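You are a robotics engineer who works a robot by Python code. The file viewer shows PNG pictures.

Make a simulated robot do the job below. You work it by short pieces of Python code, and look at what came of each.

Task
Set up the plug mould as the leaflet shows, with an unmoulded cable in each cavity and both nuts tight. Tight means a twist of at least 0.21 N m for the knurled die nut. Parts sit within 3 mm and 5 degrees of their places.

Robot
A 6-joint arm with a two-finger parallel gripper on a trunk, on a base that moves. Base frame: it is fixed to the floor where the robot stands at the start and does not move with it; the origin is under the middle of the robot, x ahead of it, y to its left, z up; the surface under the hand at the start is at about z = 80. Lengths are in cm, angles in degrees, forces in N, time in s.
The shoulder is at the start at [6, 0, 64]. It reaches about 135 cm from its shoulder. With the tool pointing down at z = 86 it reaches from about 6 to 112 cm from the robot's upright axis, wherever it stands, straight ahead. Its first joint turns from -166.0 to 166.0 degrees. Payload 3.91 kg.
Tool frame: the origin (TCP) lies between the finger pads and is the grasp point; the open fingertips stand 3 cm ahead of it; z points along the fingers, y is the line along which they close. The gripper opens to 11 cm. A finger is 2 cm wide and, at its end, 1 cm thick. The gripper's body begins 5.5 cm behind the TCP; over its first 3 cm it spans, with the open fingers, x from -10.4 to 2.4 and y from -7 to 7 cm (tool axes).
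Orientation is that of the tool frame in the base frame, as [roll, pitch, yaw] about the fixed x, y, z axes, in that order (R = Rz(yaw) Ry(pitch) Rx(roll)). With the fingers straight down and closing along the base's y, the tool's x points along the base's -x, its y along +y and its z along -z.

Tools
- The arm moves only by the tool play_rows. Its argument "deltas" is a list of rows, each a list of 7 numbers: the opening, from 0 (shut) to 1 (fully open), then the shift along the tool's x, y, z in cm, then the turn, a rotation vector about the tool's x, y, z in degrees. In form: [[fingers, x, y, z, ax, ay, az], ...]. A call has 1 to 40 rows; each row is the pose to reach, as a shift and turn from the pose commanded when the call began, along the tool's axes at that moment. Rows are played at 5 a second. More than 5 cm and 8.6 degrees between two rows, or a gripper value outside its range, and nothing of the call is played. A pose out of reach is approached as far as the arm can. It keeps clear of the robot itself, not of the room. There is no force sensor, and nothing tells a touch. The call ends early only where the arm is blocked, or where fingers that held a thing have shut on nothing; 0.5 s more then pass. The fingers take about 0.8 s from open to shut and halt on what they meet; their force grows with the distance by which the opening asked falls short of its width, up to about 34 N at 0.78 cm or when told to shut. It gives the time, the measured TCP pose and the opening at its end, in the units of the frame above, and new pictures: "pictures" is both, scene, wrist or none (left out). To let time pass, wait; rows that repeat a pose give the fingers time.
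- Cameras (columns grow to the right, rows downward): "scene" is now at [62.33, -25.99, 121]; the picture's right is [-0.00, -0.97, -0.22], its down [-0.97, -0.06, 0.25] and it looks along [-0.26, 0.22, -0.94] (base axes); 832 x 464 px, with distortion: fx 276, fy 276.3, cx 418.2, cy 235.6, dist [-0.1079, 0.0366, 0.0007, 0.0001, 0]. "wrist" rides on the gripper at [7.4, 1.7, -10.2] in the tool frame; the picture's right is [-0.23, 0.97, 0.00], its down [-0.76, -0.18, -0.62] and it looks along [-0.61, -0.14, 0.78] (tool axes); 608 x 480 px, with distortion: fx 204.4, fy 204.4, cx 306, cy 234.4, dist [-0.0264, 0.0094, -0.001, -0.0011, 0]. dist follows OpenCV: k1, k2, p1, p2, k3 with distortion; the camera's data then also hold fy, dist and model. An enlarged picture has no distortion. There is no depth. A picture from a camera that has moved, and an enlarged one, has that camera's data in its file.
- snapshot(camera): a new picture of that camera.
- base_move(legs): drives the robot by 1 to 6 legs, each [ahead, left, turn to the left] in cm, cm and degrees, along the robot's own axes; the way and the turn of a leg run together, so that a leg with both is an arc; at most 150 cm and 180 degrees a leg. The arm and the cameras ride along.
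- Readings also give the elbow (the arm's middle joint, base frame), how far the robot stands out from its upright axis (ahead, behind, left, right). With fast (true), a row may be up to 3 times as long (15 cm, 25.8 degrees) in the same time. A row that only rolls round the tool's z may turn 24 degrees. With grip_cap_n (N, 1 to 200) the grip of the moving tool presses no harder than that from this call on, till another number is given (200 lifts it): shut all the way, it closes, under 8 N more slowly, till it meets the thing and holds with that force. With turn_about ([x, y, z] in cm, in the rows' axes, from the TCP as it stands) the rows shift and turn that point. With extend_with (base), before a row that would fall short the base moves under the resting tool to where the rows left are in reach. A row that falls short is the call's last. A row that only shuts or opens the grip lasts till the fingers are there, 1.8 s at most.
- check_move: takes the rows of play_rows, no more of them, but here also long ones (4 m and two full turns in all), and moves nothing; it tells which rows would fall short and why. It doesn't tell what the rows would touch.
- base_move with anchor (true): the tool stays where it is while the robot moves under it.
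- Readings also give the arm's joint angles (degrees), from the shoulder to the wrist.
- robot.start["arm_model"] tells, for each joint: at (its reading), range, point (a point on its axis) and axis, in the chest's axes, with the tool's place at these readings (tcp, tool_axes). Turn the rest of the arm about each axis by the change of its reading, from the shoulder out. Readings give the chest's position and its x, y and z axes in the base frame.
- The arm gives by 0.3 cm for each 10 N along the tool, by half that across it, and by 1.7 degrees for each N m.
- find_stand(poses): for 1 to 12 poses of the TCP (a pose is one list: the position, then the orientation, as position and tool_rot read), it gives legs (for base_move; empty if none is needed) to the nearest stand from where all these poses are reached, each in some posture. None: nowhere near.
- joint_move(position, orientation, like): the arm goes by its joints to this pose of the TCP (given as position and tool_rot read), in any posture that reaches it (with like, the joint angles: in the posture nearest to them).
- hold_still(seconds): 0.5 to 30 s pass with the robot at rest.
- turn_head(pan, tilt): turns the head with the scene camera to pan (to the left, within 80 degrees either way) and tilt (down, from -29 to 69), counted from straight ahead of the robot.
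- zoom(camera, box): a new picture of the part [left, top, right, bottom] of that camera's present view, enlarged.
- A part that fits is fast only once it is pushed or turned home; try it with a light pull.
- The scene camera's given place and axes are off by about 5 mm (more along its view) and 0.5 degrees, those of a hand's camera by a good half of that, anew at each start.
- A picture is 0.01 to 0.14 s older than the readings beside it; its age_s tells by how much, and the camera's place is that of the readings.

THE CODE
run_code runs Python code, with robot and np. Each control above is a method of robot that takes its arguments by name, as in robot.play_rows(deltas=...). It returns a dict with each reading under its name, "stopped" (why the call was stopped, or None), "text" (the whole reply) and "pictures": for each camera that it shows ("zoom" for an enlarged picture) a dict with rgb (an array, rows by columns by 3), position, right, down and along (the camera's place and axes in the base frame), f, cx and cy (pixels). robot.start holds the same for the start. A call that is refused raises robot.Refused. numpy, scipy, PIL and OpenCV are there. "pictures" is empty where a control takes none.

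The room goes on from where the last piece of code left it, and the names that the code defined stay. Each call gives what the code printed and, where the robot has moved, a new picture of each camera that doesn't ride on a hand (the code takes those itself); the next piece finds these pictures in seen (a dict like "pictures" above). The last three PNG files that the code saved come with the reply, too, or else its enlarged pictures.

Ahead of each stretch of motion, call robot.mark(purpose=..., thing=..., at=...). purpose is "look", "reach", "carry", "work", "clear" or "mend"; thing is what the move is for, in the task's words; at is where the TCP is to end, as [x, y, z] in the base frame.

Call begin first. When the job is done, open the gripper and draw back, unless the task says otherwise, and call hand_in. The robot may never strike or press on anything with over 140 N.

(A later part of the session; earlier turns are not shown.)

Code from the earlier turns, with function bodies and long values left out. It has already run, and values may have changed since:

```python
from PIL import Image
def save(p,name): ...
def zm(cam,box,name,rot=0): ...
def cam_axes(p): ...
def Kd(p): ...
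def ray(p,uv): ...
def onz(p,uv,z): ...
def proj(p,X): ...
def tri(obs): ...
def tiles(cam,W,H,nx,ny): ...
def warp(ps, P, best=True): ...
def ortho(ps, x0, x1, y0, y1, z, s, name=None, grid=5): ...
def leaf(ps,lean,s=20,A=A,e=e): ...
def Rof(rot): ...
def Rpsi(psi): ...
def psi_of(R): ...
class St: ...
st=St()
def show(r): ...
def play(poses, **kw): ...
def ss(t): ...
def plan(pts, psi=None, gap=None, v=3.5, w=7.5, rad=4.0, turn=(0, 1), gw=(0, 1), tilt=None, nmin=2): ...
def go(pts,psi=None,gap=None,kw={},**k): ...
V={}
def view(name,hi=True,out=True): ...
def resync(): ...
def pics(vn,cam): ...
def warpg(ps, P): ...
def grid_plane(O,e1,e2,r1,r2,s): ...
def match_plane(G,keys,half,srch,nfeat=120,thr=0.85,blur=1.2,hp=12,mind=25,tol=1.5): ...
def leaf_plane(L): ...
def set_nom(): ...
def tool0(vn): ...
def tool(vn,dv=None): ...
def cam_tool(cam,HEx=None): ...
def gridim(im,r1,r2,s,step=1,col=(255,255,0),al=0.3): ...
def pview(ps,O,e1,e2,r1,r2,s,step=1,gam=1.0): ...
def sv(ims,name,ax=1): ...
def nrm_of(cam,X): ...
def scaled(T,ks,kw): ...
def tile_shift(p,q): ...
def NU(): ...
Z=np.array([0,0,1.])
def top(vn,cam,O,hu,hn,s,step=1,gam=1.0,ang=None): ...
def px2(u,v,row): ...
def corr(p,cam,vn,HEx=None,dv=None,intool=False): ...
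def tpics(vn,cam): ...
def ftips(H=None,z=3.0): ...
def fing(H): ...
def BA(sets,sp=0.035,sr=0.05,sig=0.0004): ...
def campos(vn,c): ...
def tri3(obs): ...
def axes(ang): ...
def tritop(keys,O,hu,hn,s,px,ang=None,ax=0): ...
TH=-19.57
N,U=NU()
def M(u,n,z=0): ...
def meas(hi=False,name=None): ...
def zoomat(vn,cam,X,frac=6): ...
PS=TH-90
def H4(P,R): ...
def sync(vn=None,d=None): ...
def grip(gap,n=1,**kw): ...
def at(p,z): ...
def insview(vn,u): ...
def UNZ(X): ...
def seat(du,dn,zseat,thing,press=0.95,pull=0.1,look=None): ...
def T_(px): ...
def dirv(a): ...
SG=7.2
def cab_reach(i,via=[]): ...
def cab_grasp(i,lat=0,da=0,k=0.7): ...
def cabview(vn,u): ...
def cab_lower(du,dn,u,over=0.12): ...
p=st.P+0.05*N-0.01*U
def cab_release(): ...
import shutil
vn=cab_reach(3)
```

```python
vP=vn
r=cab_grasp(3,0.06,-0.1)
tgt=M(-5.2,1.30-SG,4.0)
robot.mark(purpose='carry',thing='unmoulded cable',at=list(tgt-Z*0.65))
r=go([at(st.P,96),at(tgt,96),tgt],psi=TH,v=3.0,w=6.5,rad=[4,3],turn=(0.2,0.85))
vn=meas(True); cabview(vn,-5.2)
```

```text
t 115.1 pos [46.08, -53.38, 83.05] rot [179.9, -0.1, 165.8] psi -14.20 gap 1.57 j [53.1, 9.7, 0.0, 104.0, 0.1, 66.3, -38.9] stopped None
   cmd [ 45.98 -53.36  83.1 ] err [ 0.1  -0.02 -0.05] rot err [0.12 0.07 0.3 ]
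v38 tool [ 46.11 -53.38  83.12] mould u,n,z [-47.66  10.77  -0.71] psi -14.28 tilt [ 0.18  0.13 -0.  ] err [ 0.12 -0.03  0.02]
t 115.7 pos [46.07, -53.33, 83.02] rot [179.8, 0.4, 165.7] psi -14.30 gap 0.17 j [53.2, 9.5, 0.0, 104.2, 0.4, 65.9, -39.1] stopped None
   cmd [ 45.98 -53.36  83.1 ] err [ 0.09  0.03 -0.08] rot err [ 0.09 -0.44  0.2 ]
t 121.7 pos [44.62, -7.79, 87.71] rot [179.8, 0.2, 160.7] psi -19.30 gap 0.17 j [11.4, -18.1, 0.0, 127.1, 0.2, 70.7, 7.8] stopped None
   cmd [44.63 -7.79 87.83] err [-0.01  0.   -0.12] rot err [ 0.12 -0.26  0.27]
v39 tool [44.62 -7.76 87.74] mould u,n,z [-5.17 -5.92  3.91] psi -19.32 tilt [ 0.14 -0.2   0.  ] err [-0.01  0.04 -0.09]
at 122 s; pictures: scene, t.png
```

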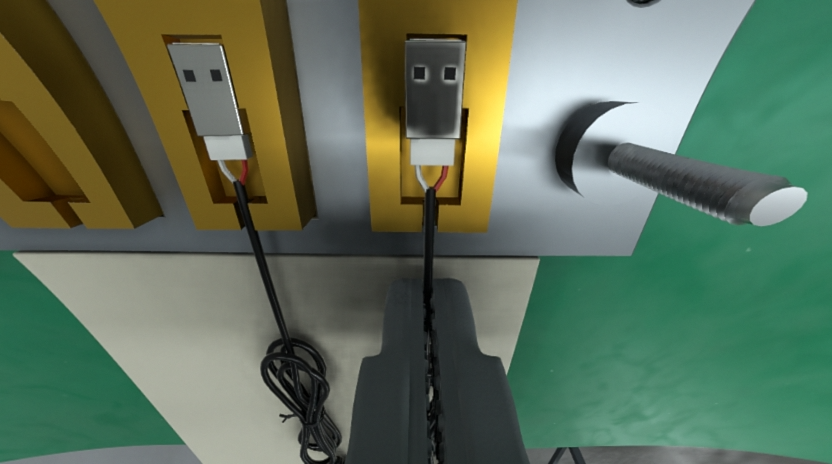

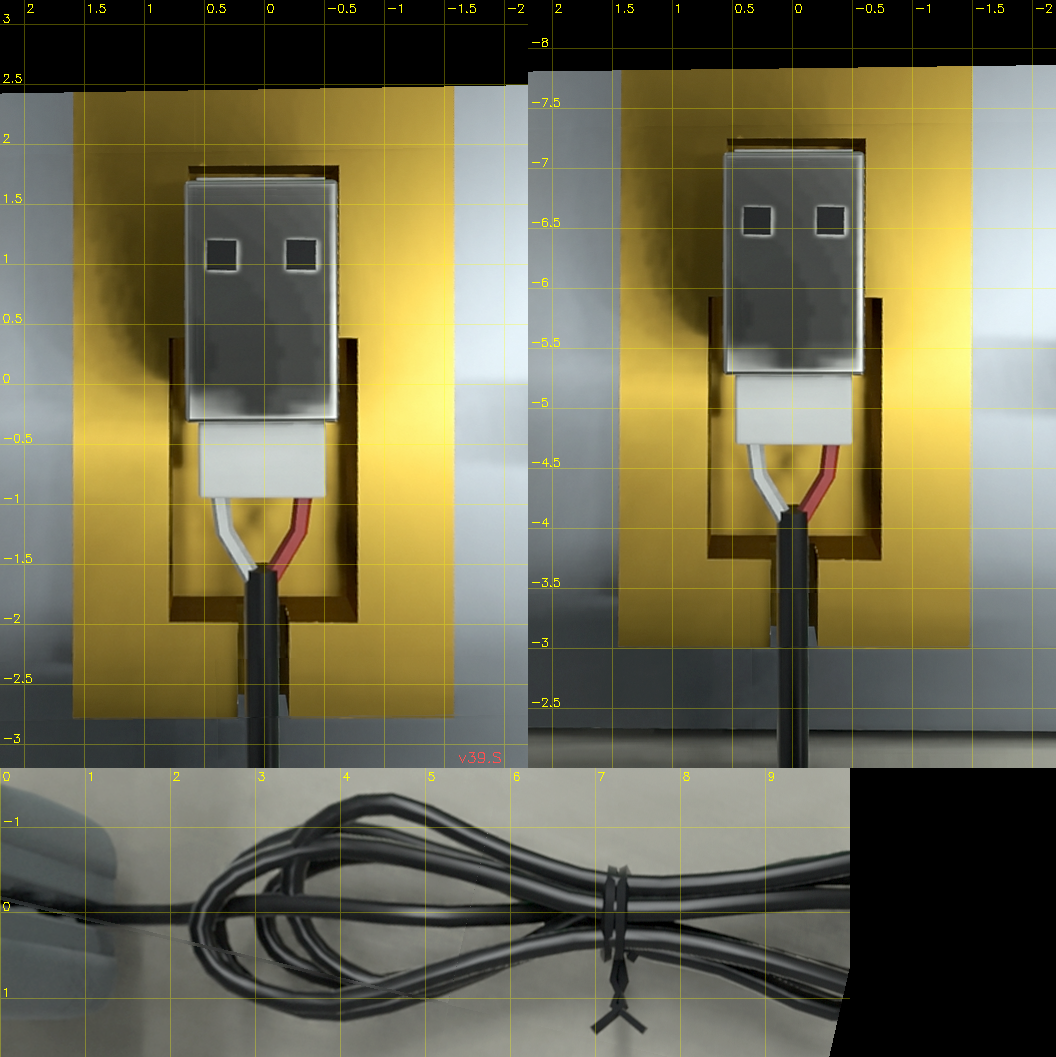

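```python
def cab_in(du,dn,u):
    ez=tool(st.vn)[0][2]-st.P[2]; p=st.P+du*U+dn*N
    r=go([p-Z*0.08,at(p,87.3-ez)],v=0.25,rad=0.05)
    vn=meas()
    if tool(vn)[0][2]<87.41:
        robot.mark(purpose='work',thing='unmoulded cable',at=list(at(st.P,87.2)))
        r=go([at(p,86.75-ez)],v=0.3); vn=meas()
    cabview(vn,u); return vn
vn=cab_in(-0.025,0.06,-5.2)
```

```text
t 122.7 pos [44.76, -7.86, 87.39] rot [179.8, 0.2, 160.7] psi -19.30 gap 0.17 j [11.6, -18.0, 0.0, 127.4, 0.2, 70.2, 7.7] stopped None
   cmd [44.67 -7.84 87.39] err [ 0.09 -0.02  0.  ] rot err [ 0.12 -0.26  0.27]
v40 tool [44.73 -7.83 87.38] mould u,n,z [-5.2  -5.79  3.55] psi -19.33 tilt [ 0.13 -0.24  0.  ] err [ 0.06  0.01 -0.01]
t 123.3 pos [44.66, -7.88, 87.21] rot [179.7, 0.3, 160.8] psi -19.20 gap 0.17 j [11.6, -17.9, 0.0, 127.5, 0.2, 70.0, 7.6] stopped None
   cmd [44.67 -7.84 86.84] err [-0.01 -0.04  0.37] rot err [ 0.18 -0.38  0.37]
v41 tool [44.65 -7.81 87.25] mould u,n,z [-5.21 -5.87  3.42] psi -19.23 tilt [ 0.11 -0.32  0.  ] err [-0.02  0.03  0.41]
at 123 s; pictures: scene, t.png
```

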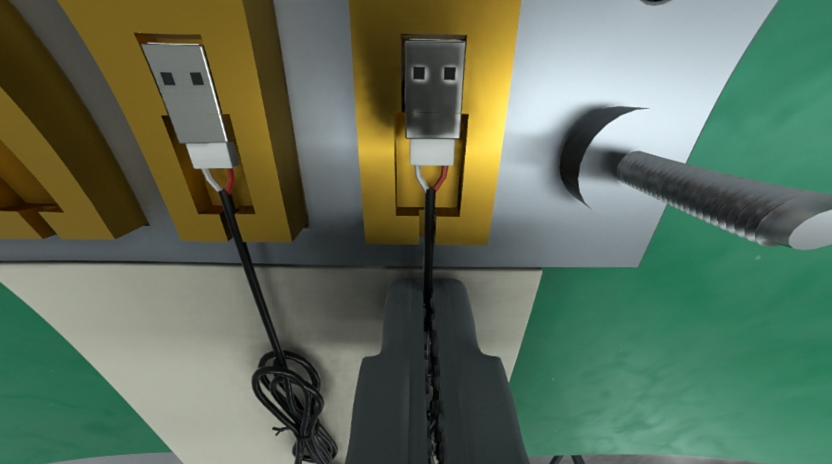

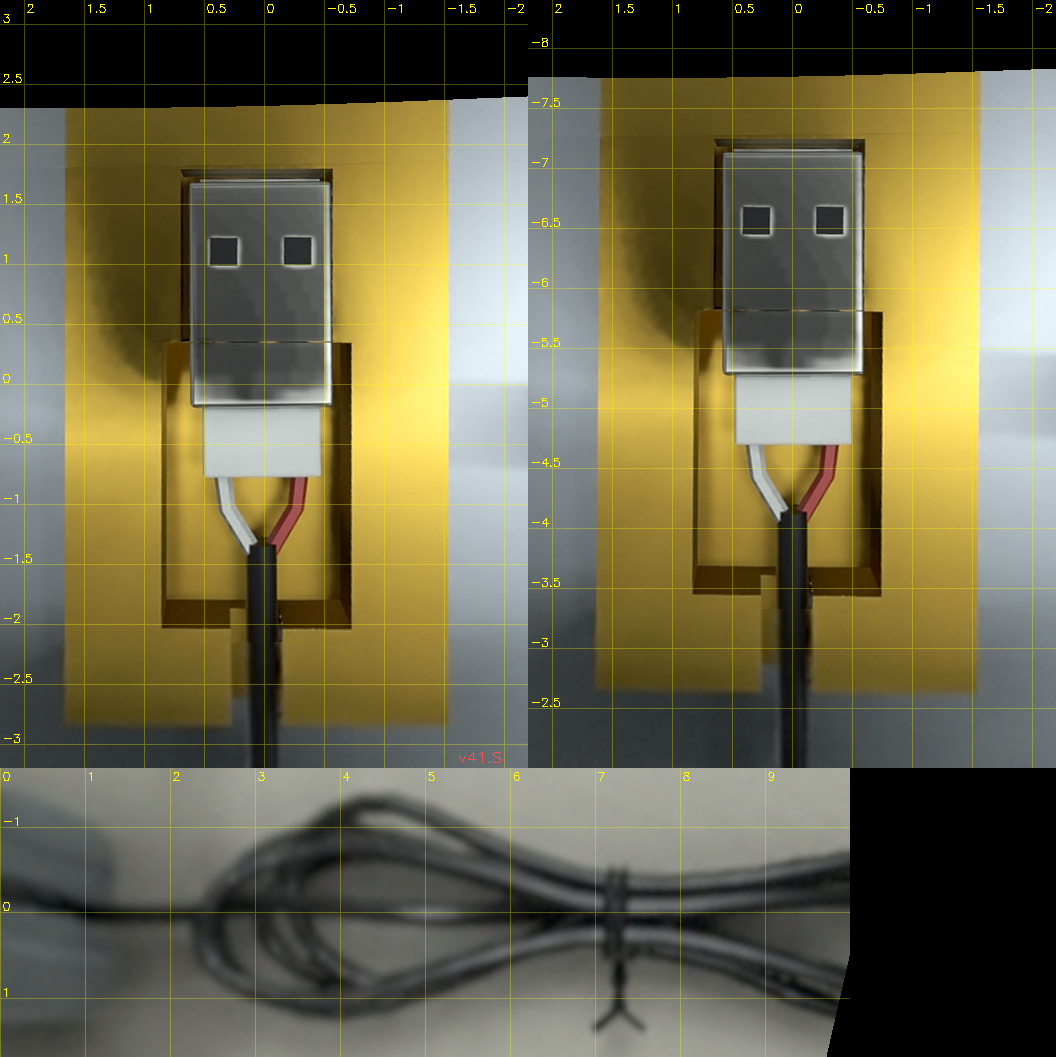

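```python
r=cab_release()
vn=cab_reach(1)
```

```text
t 123.9 pos [44.66, -7.88, 87.16] rot [180.0, 0.2, 160.7] psi -19.30 gap 1.66 j [11.5, -17.9, 0.0, 127.6, 0.1, 70.0, 7.7] stopped None
   cmd [44.67 -7.84 87.15] err [-0.01 -0.04  0.01] rot err [-0.07 -0.19  0.27]
t 128.4 pos [52.93, 30.75, 84.81] rot [-179.9, 0.0, -97.1] psi 82.90 gap 2.48 j [-33.4, -0.9, 0.0, 114.5, -0.1, 66.1, -49.4] stopped None
   cmd [52.83 30.74 85.08] err [ 0.1   0.01 -0.27] rot err [-0.01 -0.1   0.2 ]
v42 tool [52.88 30.76 84.89] mould u,n,z [ 33.89 -11.04   1.06] psi 82.84 tilt [-0.09 -0.09  0.  ] err [ 0.05  0.02 -0.19]
at 128 s; pictures: scene, t.png
```

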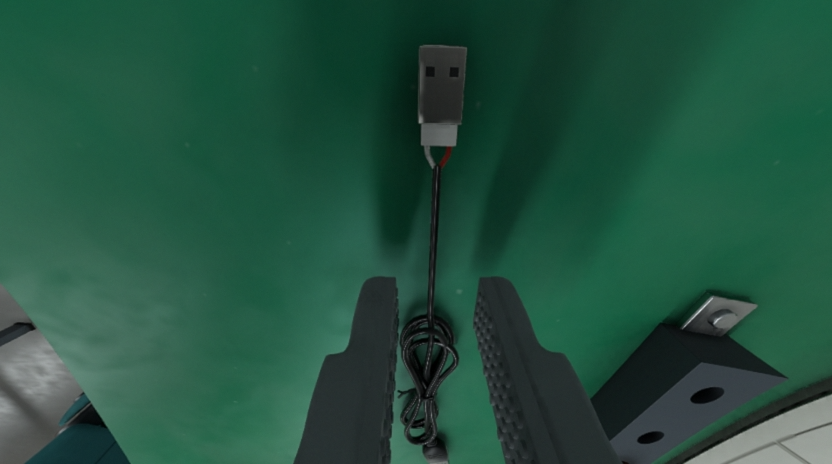

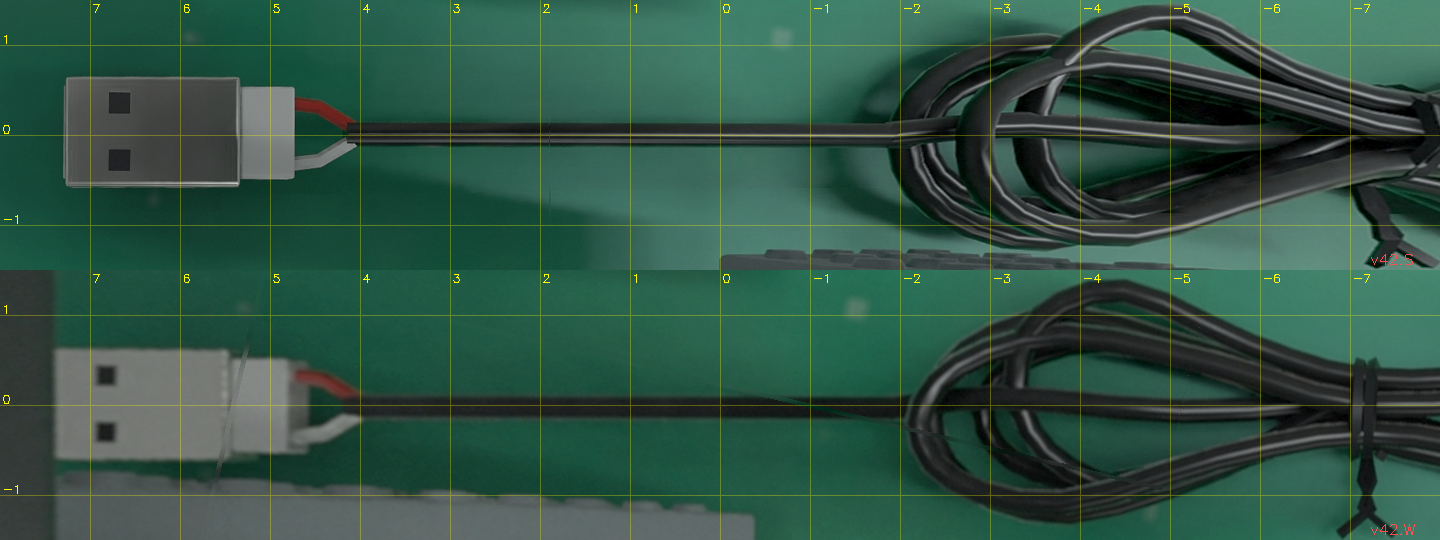

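```python
r=cab_grasp(1,-0.01,-0.15)
tgt=M(5.2,1.28-SG,4.05)
robot.mark(purpose='carry',thing='unmoulded cable',at=list(tgt-Z*0.7))
r=go([at(st.P,96),at(tgt,96),tgt],psi=TH,v=3.0,w=7,rad=[4,3],turn=(0.2,0.85))
vn=meas(True); cabview(vn,5.2)
```

```text
t 129.5 pos [52.89, 30.64, 83.11] rot [-180.0, -0.1, -97.1] psi 82.90 gap 1.57 j [-33.3, -0.3, 0.0, 115.8, -0.2, 64.3, -49.5] stopped None
   cmd [52.78 30.73 83.24] err [ 0.11 -0.09 -0.13] rot err [-0.1   0.01  0.35]
v43 tool [52.84 30.68 83.15] mould u,n,z [ 33.8  -11.05  -0.68] psi 82.82 tilt [-0.17 -0.03  0.  ] err [ 0.05 -0.04 -0.09]
t 130.0 pos [52.86, 30.64, 83.15] rot [-180.0, -0.1, -97.1] psi 82.90 gap 0.16 j [-33.3, -0.3, 0.0, 115.8, -0.2, 64.4, -49.5] stopped None
   cmd [52.78 30.73 83.24] err [ 0.08 -0.09 -0.09] rot err [-0.1   0.01  0.35]
t 136.0 pos [48.03, 2.0, 87.79] rot [179.8, 0.2, 160.9] psi -19.10 gap 0.16 j [-2.5, -15.3, 0.0, 124.9, 0.1, 70.1, 21.7] stopped None
   cmd [48.09  2.01 87.88] err [-0.06 -0.01 -0.09] rot err [ 0.12 -0.25  0.47]
v44 tool [48.05  1.95 87.8 ] mould u,n,z [ 5.12 -5.93  3.97] psi -19.19 tilt [ 0.13 -0.19  0.  ] err [-0.04 -0.07 -0.08]
at 136 s; pictures: scene, t.png
```

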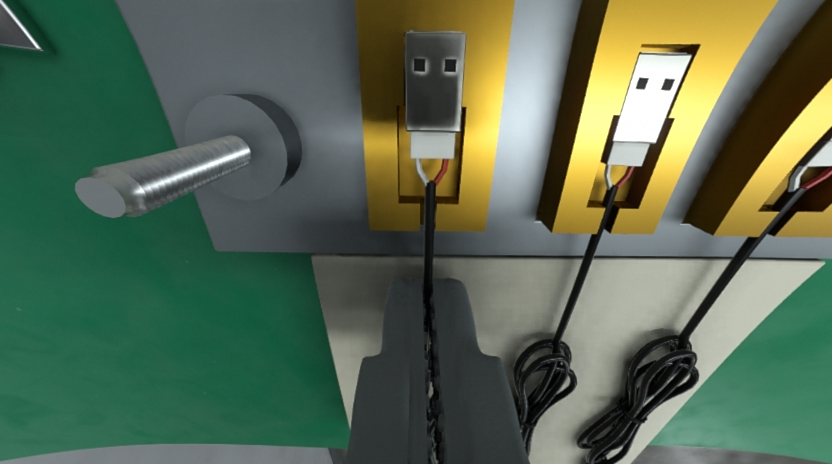

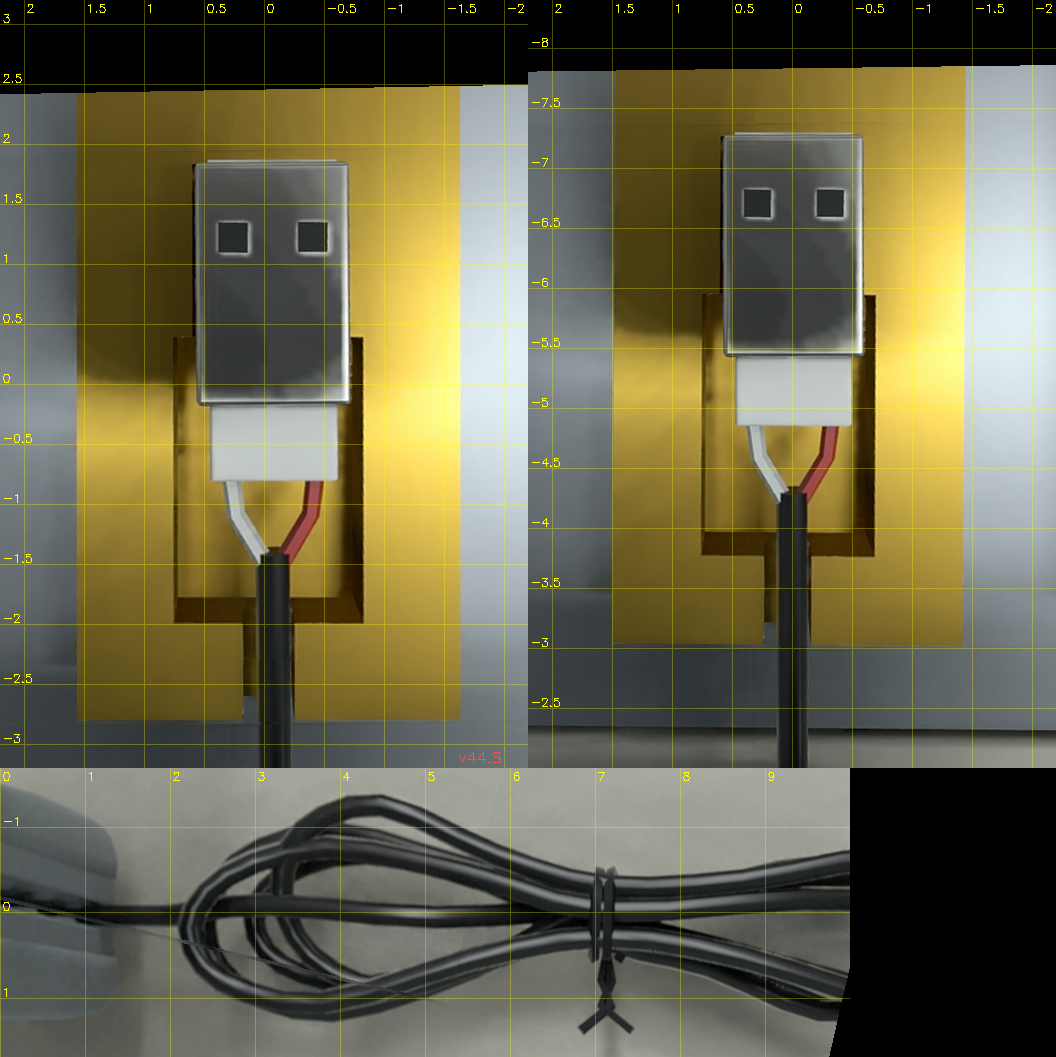

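```python
vn=cab_in(0.01,-0.05,5.2)
shutil.copy('t.png','t0.png')
kp=[('a','S'),('a','W')]; Op=np.array([50,-36,82.5])
sv([top(v_,c,Op,14,5.5,50,gam=1.3) for v_,c in kp],'t.png',0)
```

```text
t 137.1 pos [47.97, 2.1, 87.35] rot [179.9, 0.2, 160.7] psi -19.30 gap 0.16 j [-2.7, -15.2, 0.0, 125.3, 0.1, 69.6, 22.0] stopped None
   cmd [48.05  2.04 87.38] err [-0.08  0.06 -0.03] rot err [ 0.03 -0.22  0.27]
v45 tool [48.01  2.02 87.33] mould u,n,z [ 5.18 -6.    3.5 ] psi -19.31 tilt [ 0.1  -0.15  0.  ] err [-0.04 -0.02 -0.05]
t 137.8 pos [47.97, 2.11, 87.31] rot [179.9, 0.2, 160.7] psi -19.30 gap 0.16 j [-2.7, -15.2, 0.0, 125.3, 0.1, 69.5, 22.0] stopped None
   cmd [48.05  2.04 86.83] err [-0.08  0.07  0.48] rot err [ 0.03 -0.22  0.27]
v46 tool [48.01  2.03 87.3 ] mould u,n,z [ 5.18 -6.    3.47] psi -19.32 tilt [ 0.1  -0.17  0.  ] err [-0.04 -0.01  0.47]
at 138 s; pictures: scene, t0.png, t.png
```

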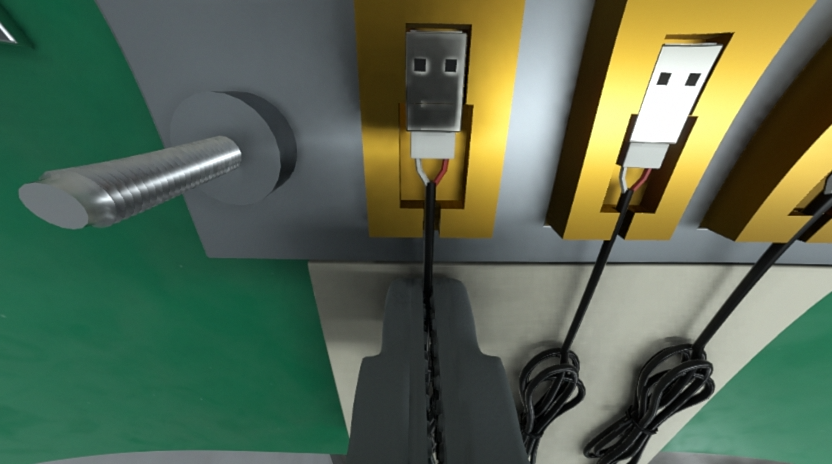

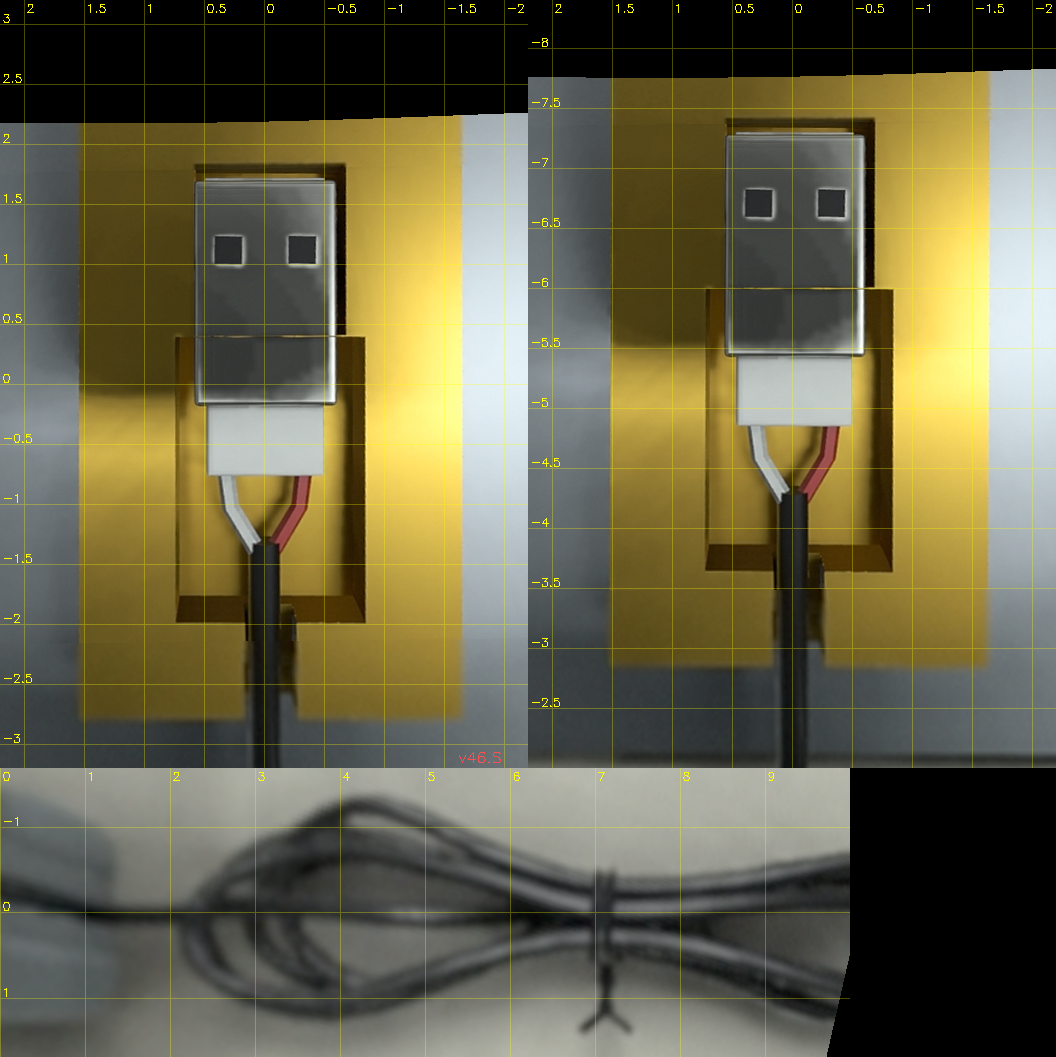

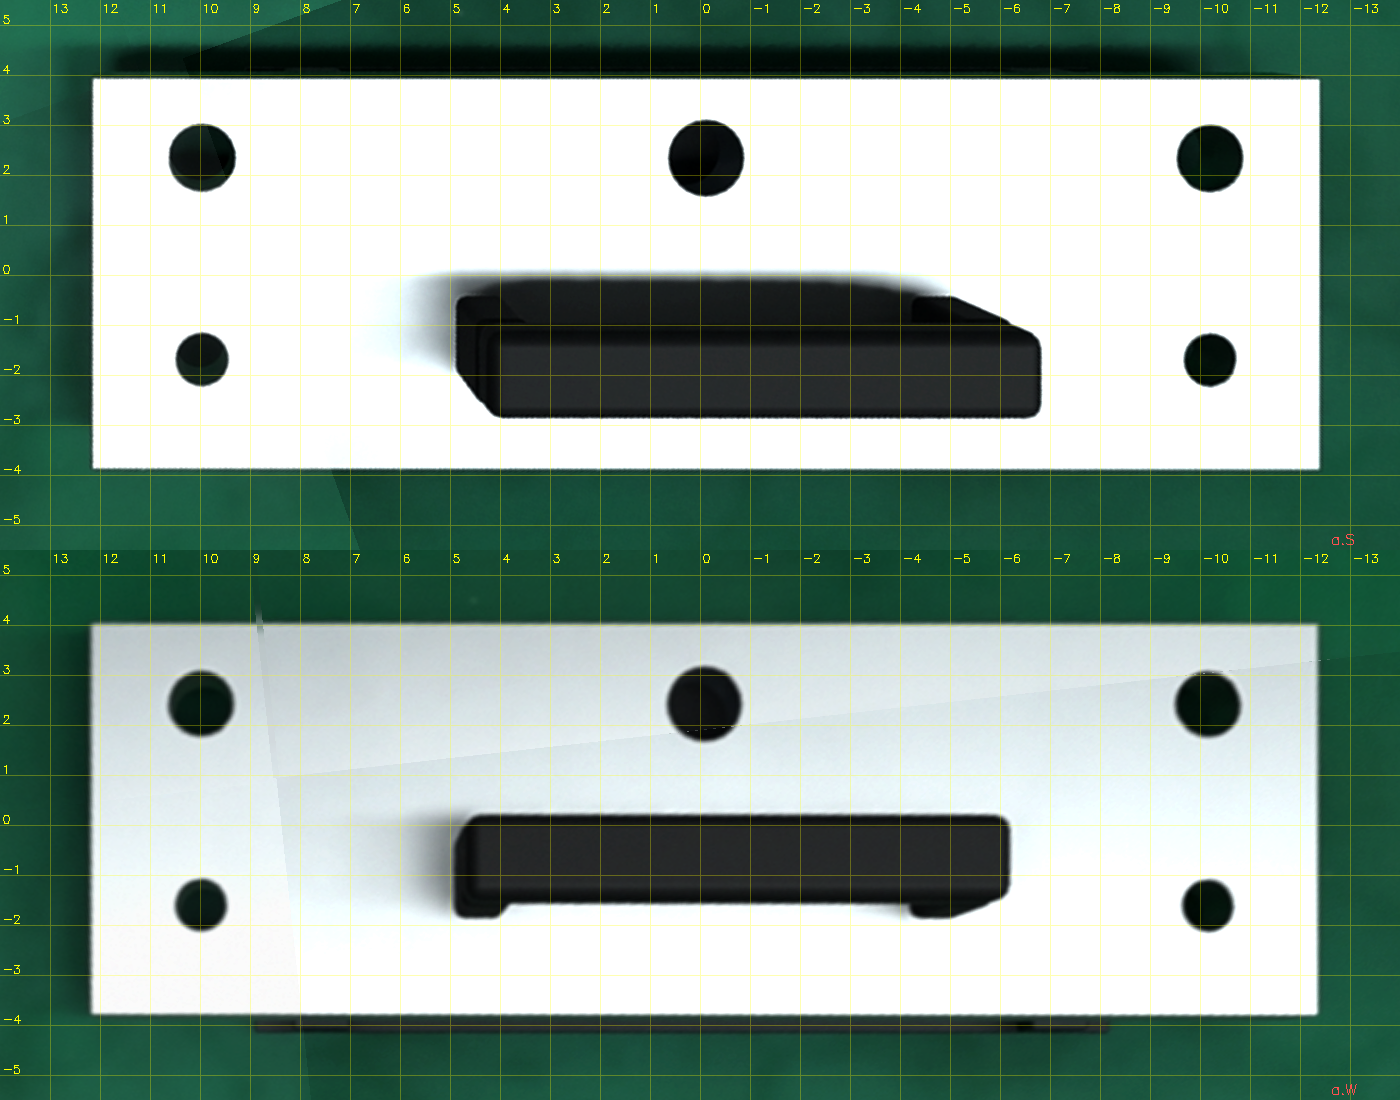

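```python
def T_(px): return tritop(kp,Op,14,5.5,50,px)
h=[T_([(202,157.5),(201,703)]),T_([(1210,158.5),(1207.5,704)]),T_([(202,359),(201,905)]),T_([(1210,360),(1207.5,905.5)])]
T_([(1041,417),(1010,902)])
PLT=(h[0]+h[1])/2-3*N; print(PLT,UNZ(PLT))
sv([top(v_,c,at(PLT,86.3),7,3,80,gam=0.6) for v_,c in kp],'t.png',0)
sv([pview(pics('v4','S'),PLT+12.2*U,N,Z,(6,-6),(1,-4),90,gam=0.6),pview(pics(vP,'W'),PLT-12.2*U,N,Z,(6,-6),(1,-4),90,gam=0.6)],'t2.png',0)
Image.fromarray(V[vP]['W']['rgb']).rotate(180).save('w.png')
```

```text
X [ 55.58 -27.41  82.79] u,n 9.97 2.38 res [0. 0.]
X [ 48.87 -46.25  82.8 ] u,n -10.03 2.36 res [0. 0.]
X [ 51.81 -26.06  82.75] u,n 9.97 -1.63 res [0. 0.]
X [ 45.09 -44.91  82.78] u,n -10.04 -1.64 res [0. 0.]
X [ 46.48 -40.14  86.21] u,n -5.08 -1.93 res [0.02 0.02]
[ 49.4  -35.82  82.79] [[-30.01   7.99  -1.04]]
at 138 s; pictures: t.png, t2.png, w.png
```

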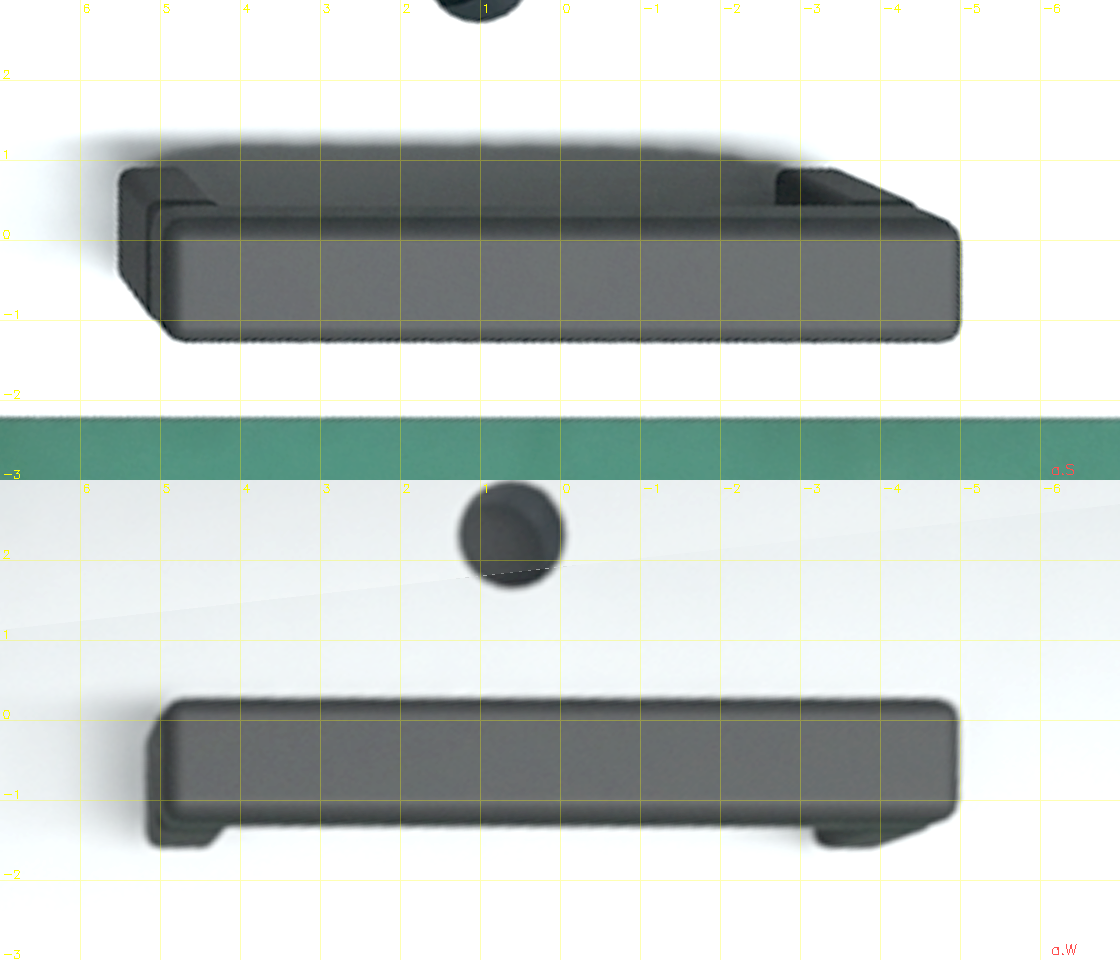

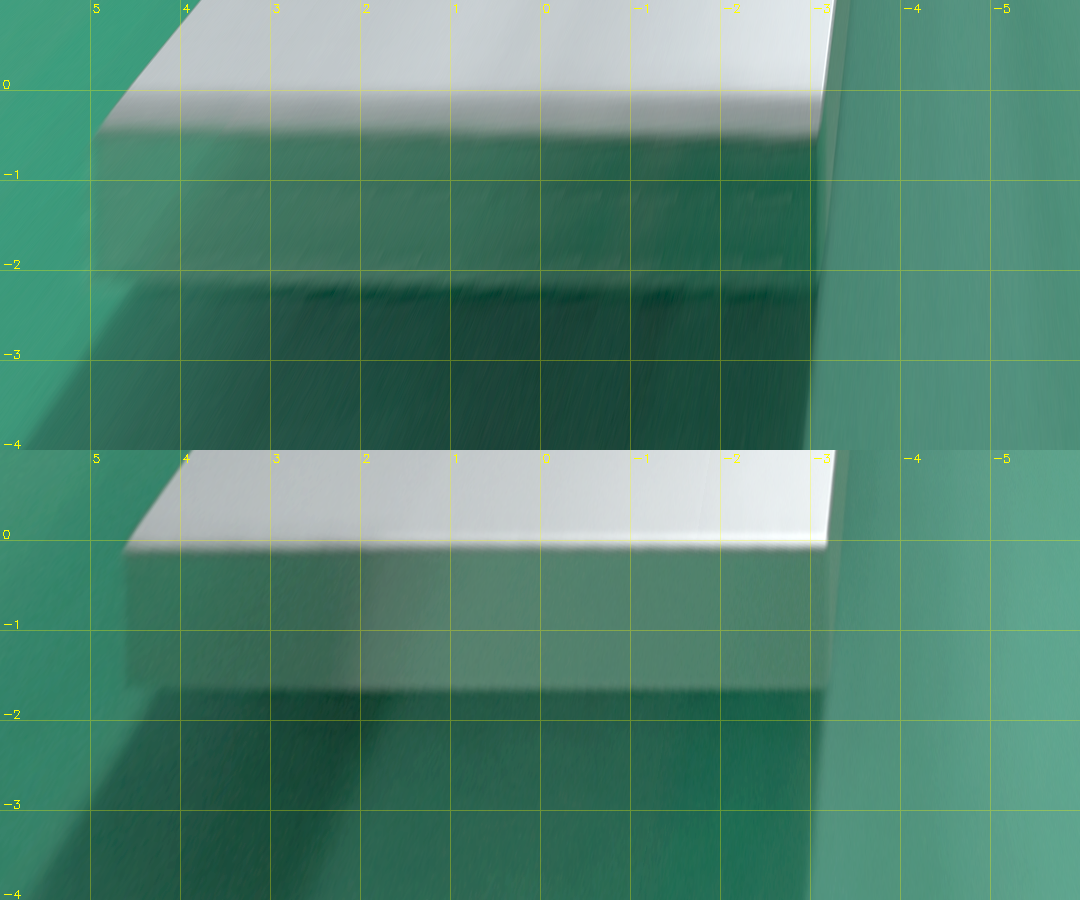

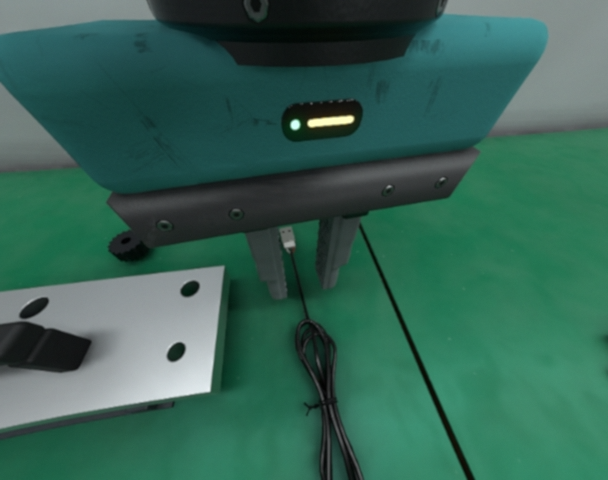

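```python
r=cab_release()
G=at(PLT-0.5*N,86.45)
robot.mark(purpose='reach',thing='top plate',at=list(G))
r=go([at(st.P,97),at(G,97),G+np.array([-0.08,0.08,0])],psi=PS,gap=4.0,v=3.6,w=8,rad=5,gw=(0.15,0.6),turn=(0.1,0.8))
vn=meas(True)
P,R=tool(vn); print(R.T@(PLT-P))
sv([top(vn,c,PLT,13,5.5,50,gam=0.9) for c in 'SW'],'t.png',0)
```

```text
t 138.4 pos [48.09, 2.05, 87.26] rot [180.0, 0.1, 160.7] psi -19.30 gap 1.57 j [-2.8, -15.1, 0.0, 125.4, 0.0, 69.5, 22.1] stopped None
   cmd [48.05  2.04 87.2 ] err [0.04 0.01 0.06] rot err [-0.03 -0.09  0.27]
t 143.3 pos [48.92, -35.63, 86.33] rot [179.9, 0.1, 70.7] psi -109.30 gap 3.98 j [39.8, -1.5, 0.0, 113.6, 0.0, 67.6, 69.4] stopped None
   cmd [ 48.85 -35.57  86.45] err [ 0.07 -0.06 -0.12] rot err [-0.13 -0.06  0.27]
v47 tool [ 48.98 -35.68  86.37] mould u,n,z [-30.02   7.54   2.54] psi -109.23 tilt [-0.09 -0.12  0.  ] err [ 0.13 -0.11 -0.08]
[0.01 0.44 3.58]
at 143 s; pictures: scene, t.png
```

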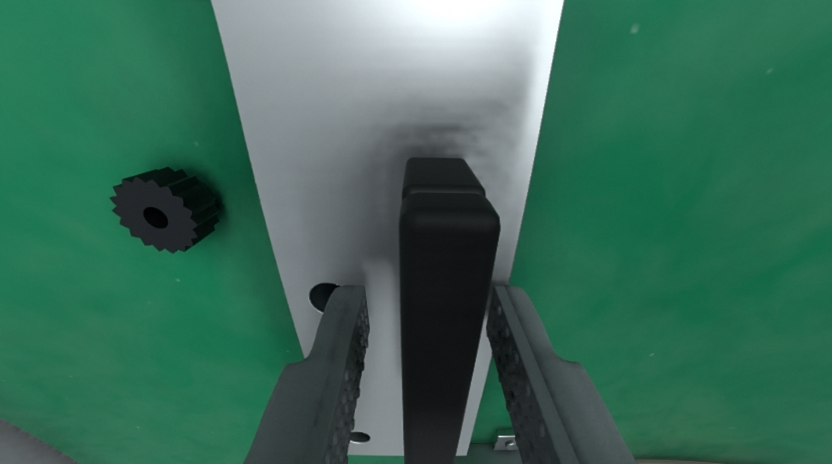

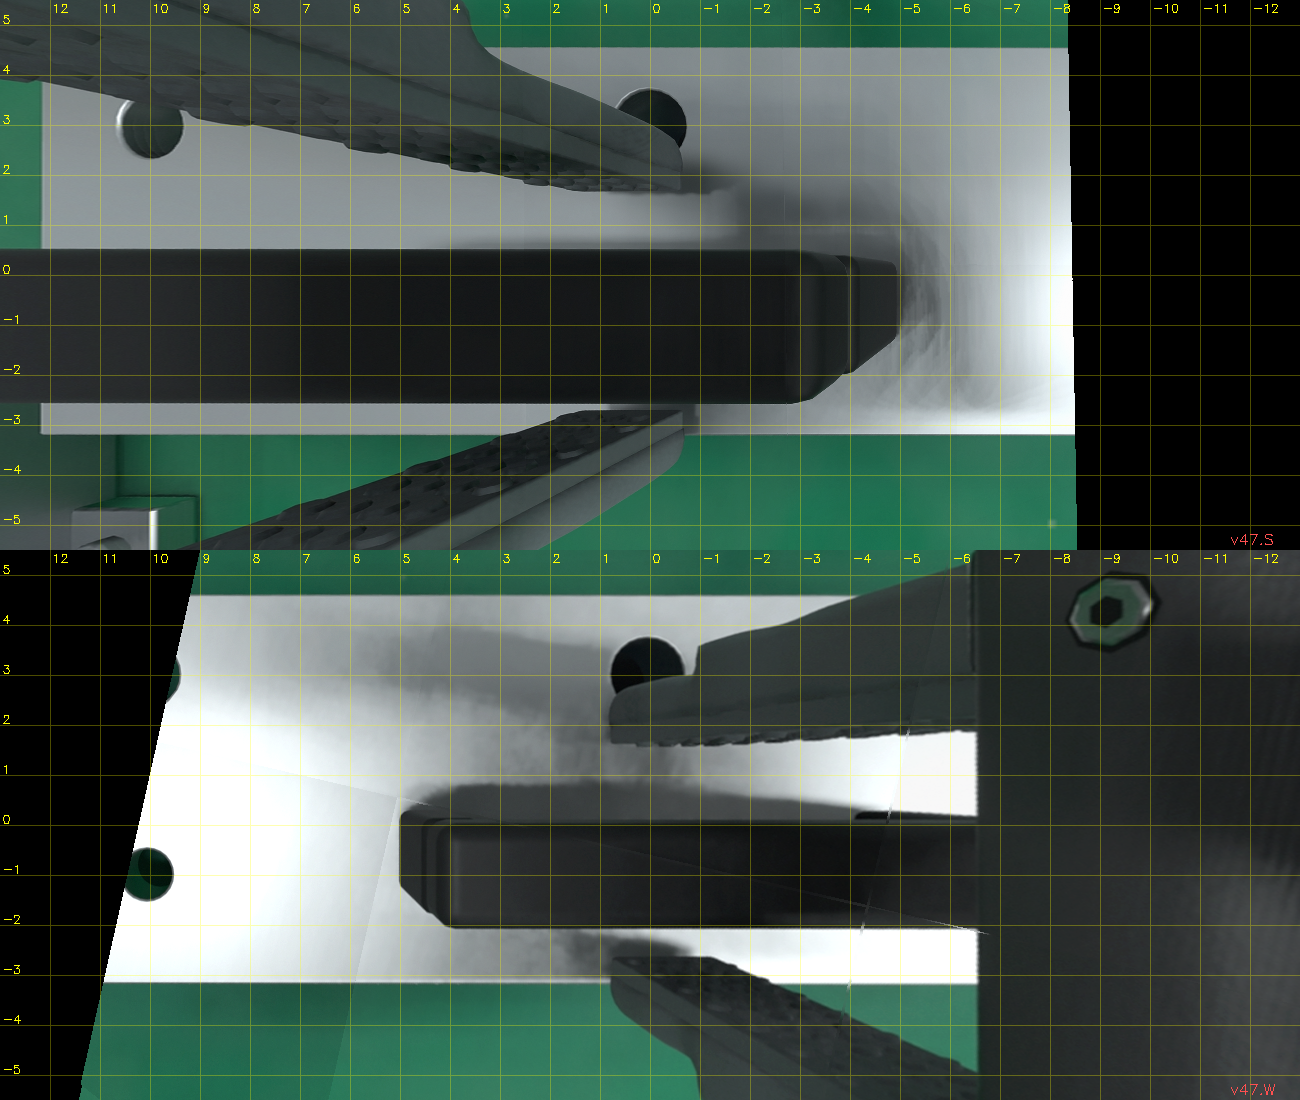

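```python
vH=vn
r=grip(0)
robot.mark(purpose='carry',thing='top plate',at=list(M(0,-0.5,6.25)))
r=go([st.P+Z*3],v=0.9)
vn=meas(True)
def plview(vn): sv([pview(tpics(vn,c),[0,0.5,3.58],[1,0,0],[0,1,0],(13,-9),(5.5,-4),66,gam=0.9) for c in 'SW'],'t.png',0)
plview(vn)
```

```text
t 143.9 pos [48.92, -35.61, 86.32] rot [-180.0, 0.1, 70.4] psi -109.60 gap 1.56 j [39.7, -1.5, 0.0, 113.6, -0.1, 67.7, 69.9] stopped None
   cmd [ 48.85 -35.57  86.45] err [ 0.07 -0.04 -0.13] rot err [-0.09  0.03 -0.03]
t 145.5 pos [48.88, -35.61, 89.38] rot [-179.9, 0.0, 70.3] psi -109.70 gap 1.57 j [39.7, -2.3, 0.0, 111.2, -0.1, 71.1, 70.0] stopped None
   cmd [ 48.85 -35.57  89.45] err [ 0.03 -0.04 -0.07] rot err [ 0.03  0.09 -0.13]
v48 tool [ 48.92 -35.63  89.39] mould u,n,z [-29.99   7.47   5.56] psi -109.68 tilt [0.08 0.08 0.  ] err [ 0.07 -0.06 -0.06]
at 146 s; pictures: scene, t.png
```

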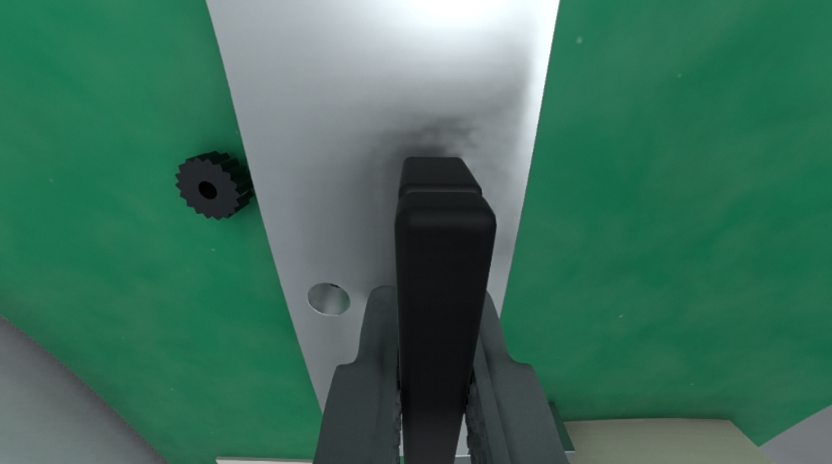

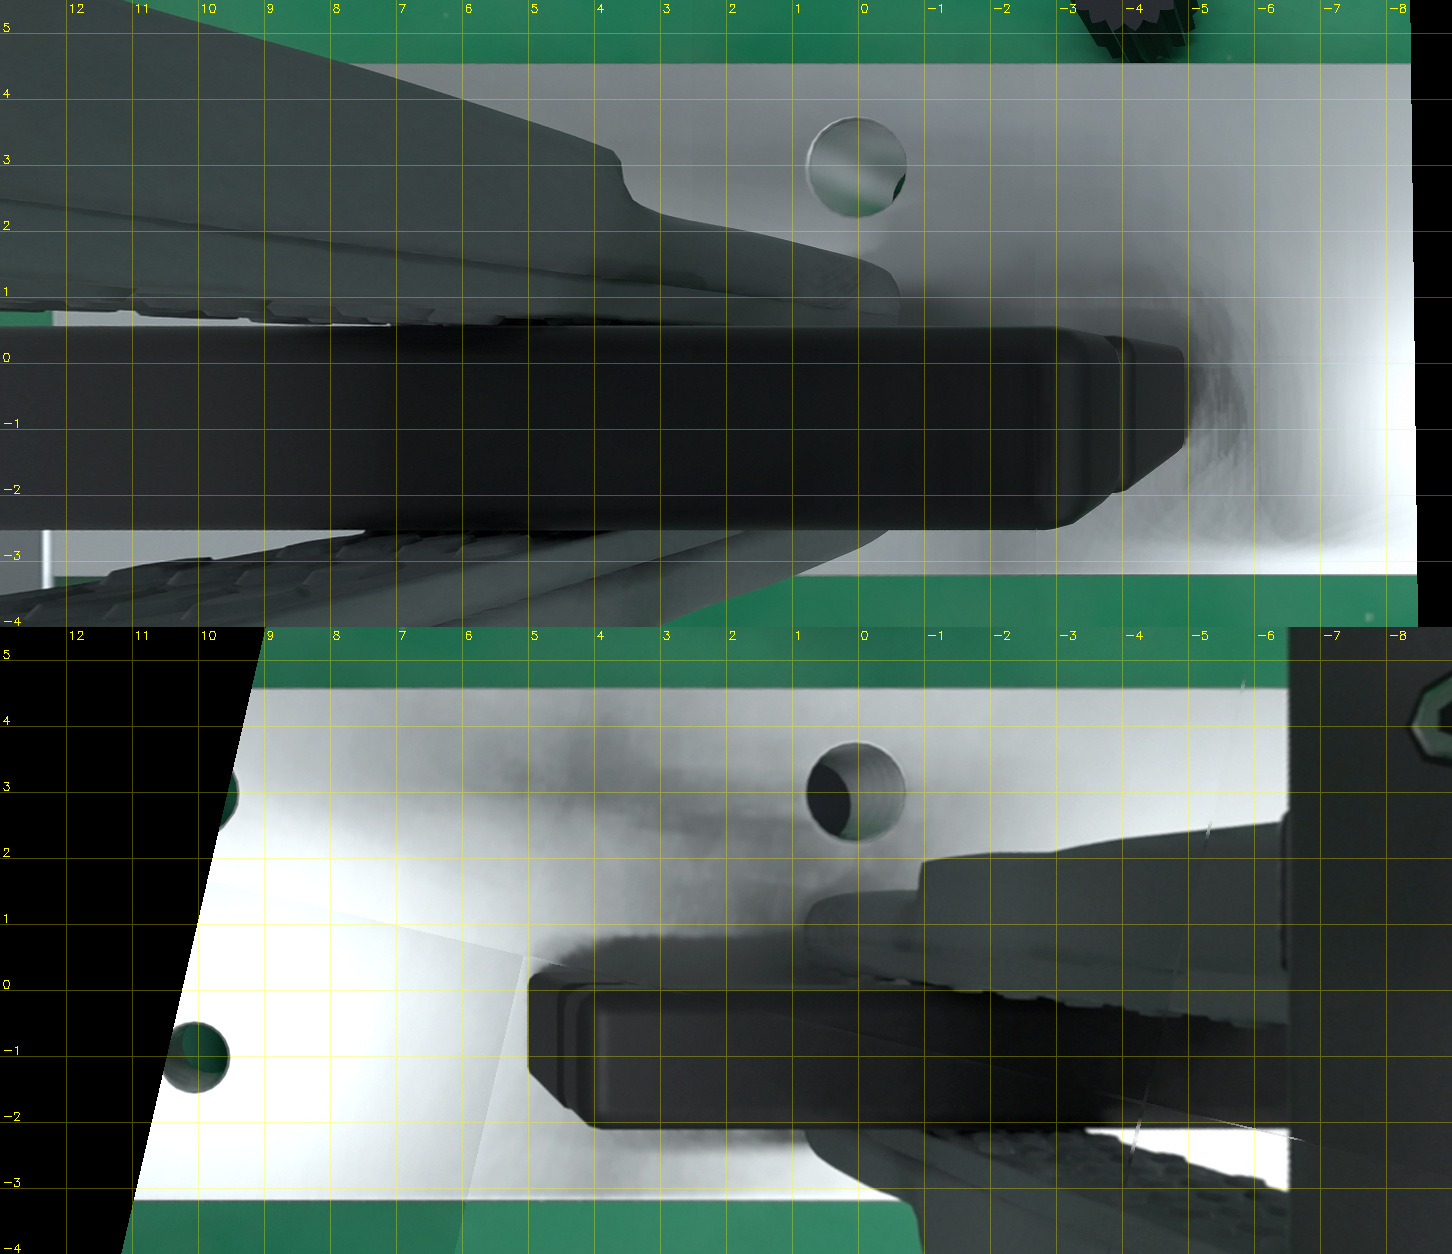

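```python
vN1=vn
tgt=at(M(-0.04,-0.48),93.75)
r=go([at(st.P,97.5),at(tgt,97.5),tgt],v=2.5,rad=[4,3])
vn=meas(True); plview(vn)
sv([top(vn,'W',at(M(10,-1),88.15),2,2,130,step=0.5,gam=0.7),top(vn,'W',at(M(10,-1),tool(vn)[0][2]-5.18),2,2,130,step=0.5,gam=0.7)],'t2.png')
Image.fromarray(V[vn]['W']['rgb']).rotate(180).save('w.png')
```

```text
t 150.3 pos [51.51, -4.68, 93.67] rot [-179.9, 0.0, 70.3] psi -109.70 gap 1.57 j [5.9, -12.9, 0.0, 116.5, -0.1, 76.4, 103.8] stopped None
   cmd [51.46 -4.75 93.75] err [ 0.05  0.07 -0.08] rot err [ 0.03  0.09 -0.13]
v49 tool [51.51 -4.73 93.69] mould u,n,z [-0.01 -0.44  9.86] psi -109.72 tilt [ 0.01  0.06 -0.  ] err [ 0.04  0.02 -0.06]
at 150 s; pictures: scene, t.png, t2.png, w.png
```

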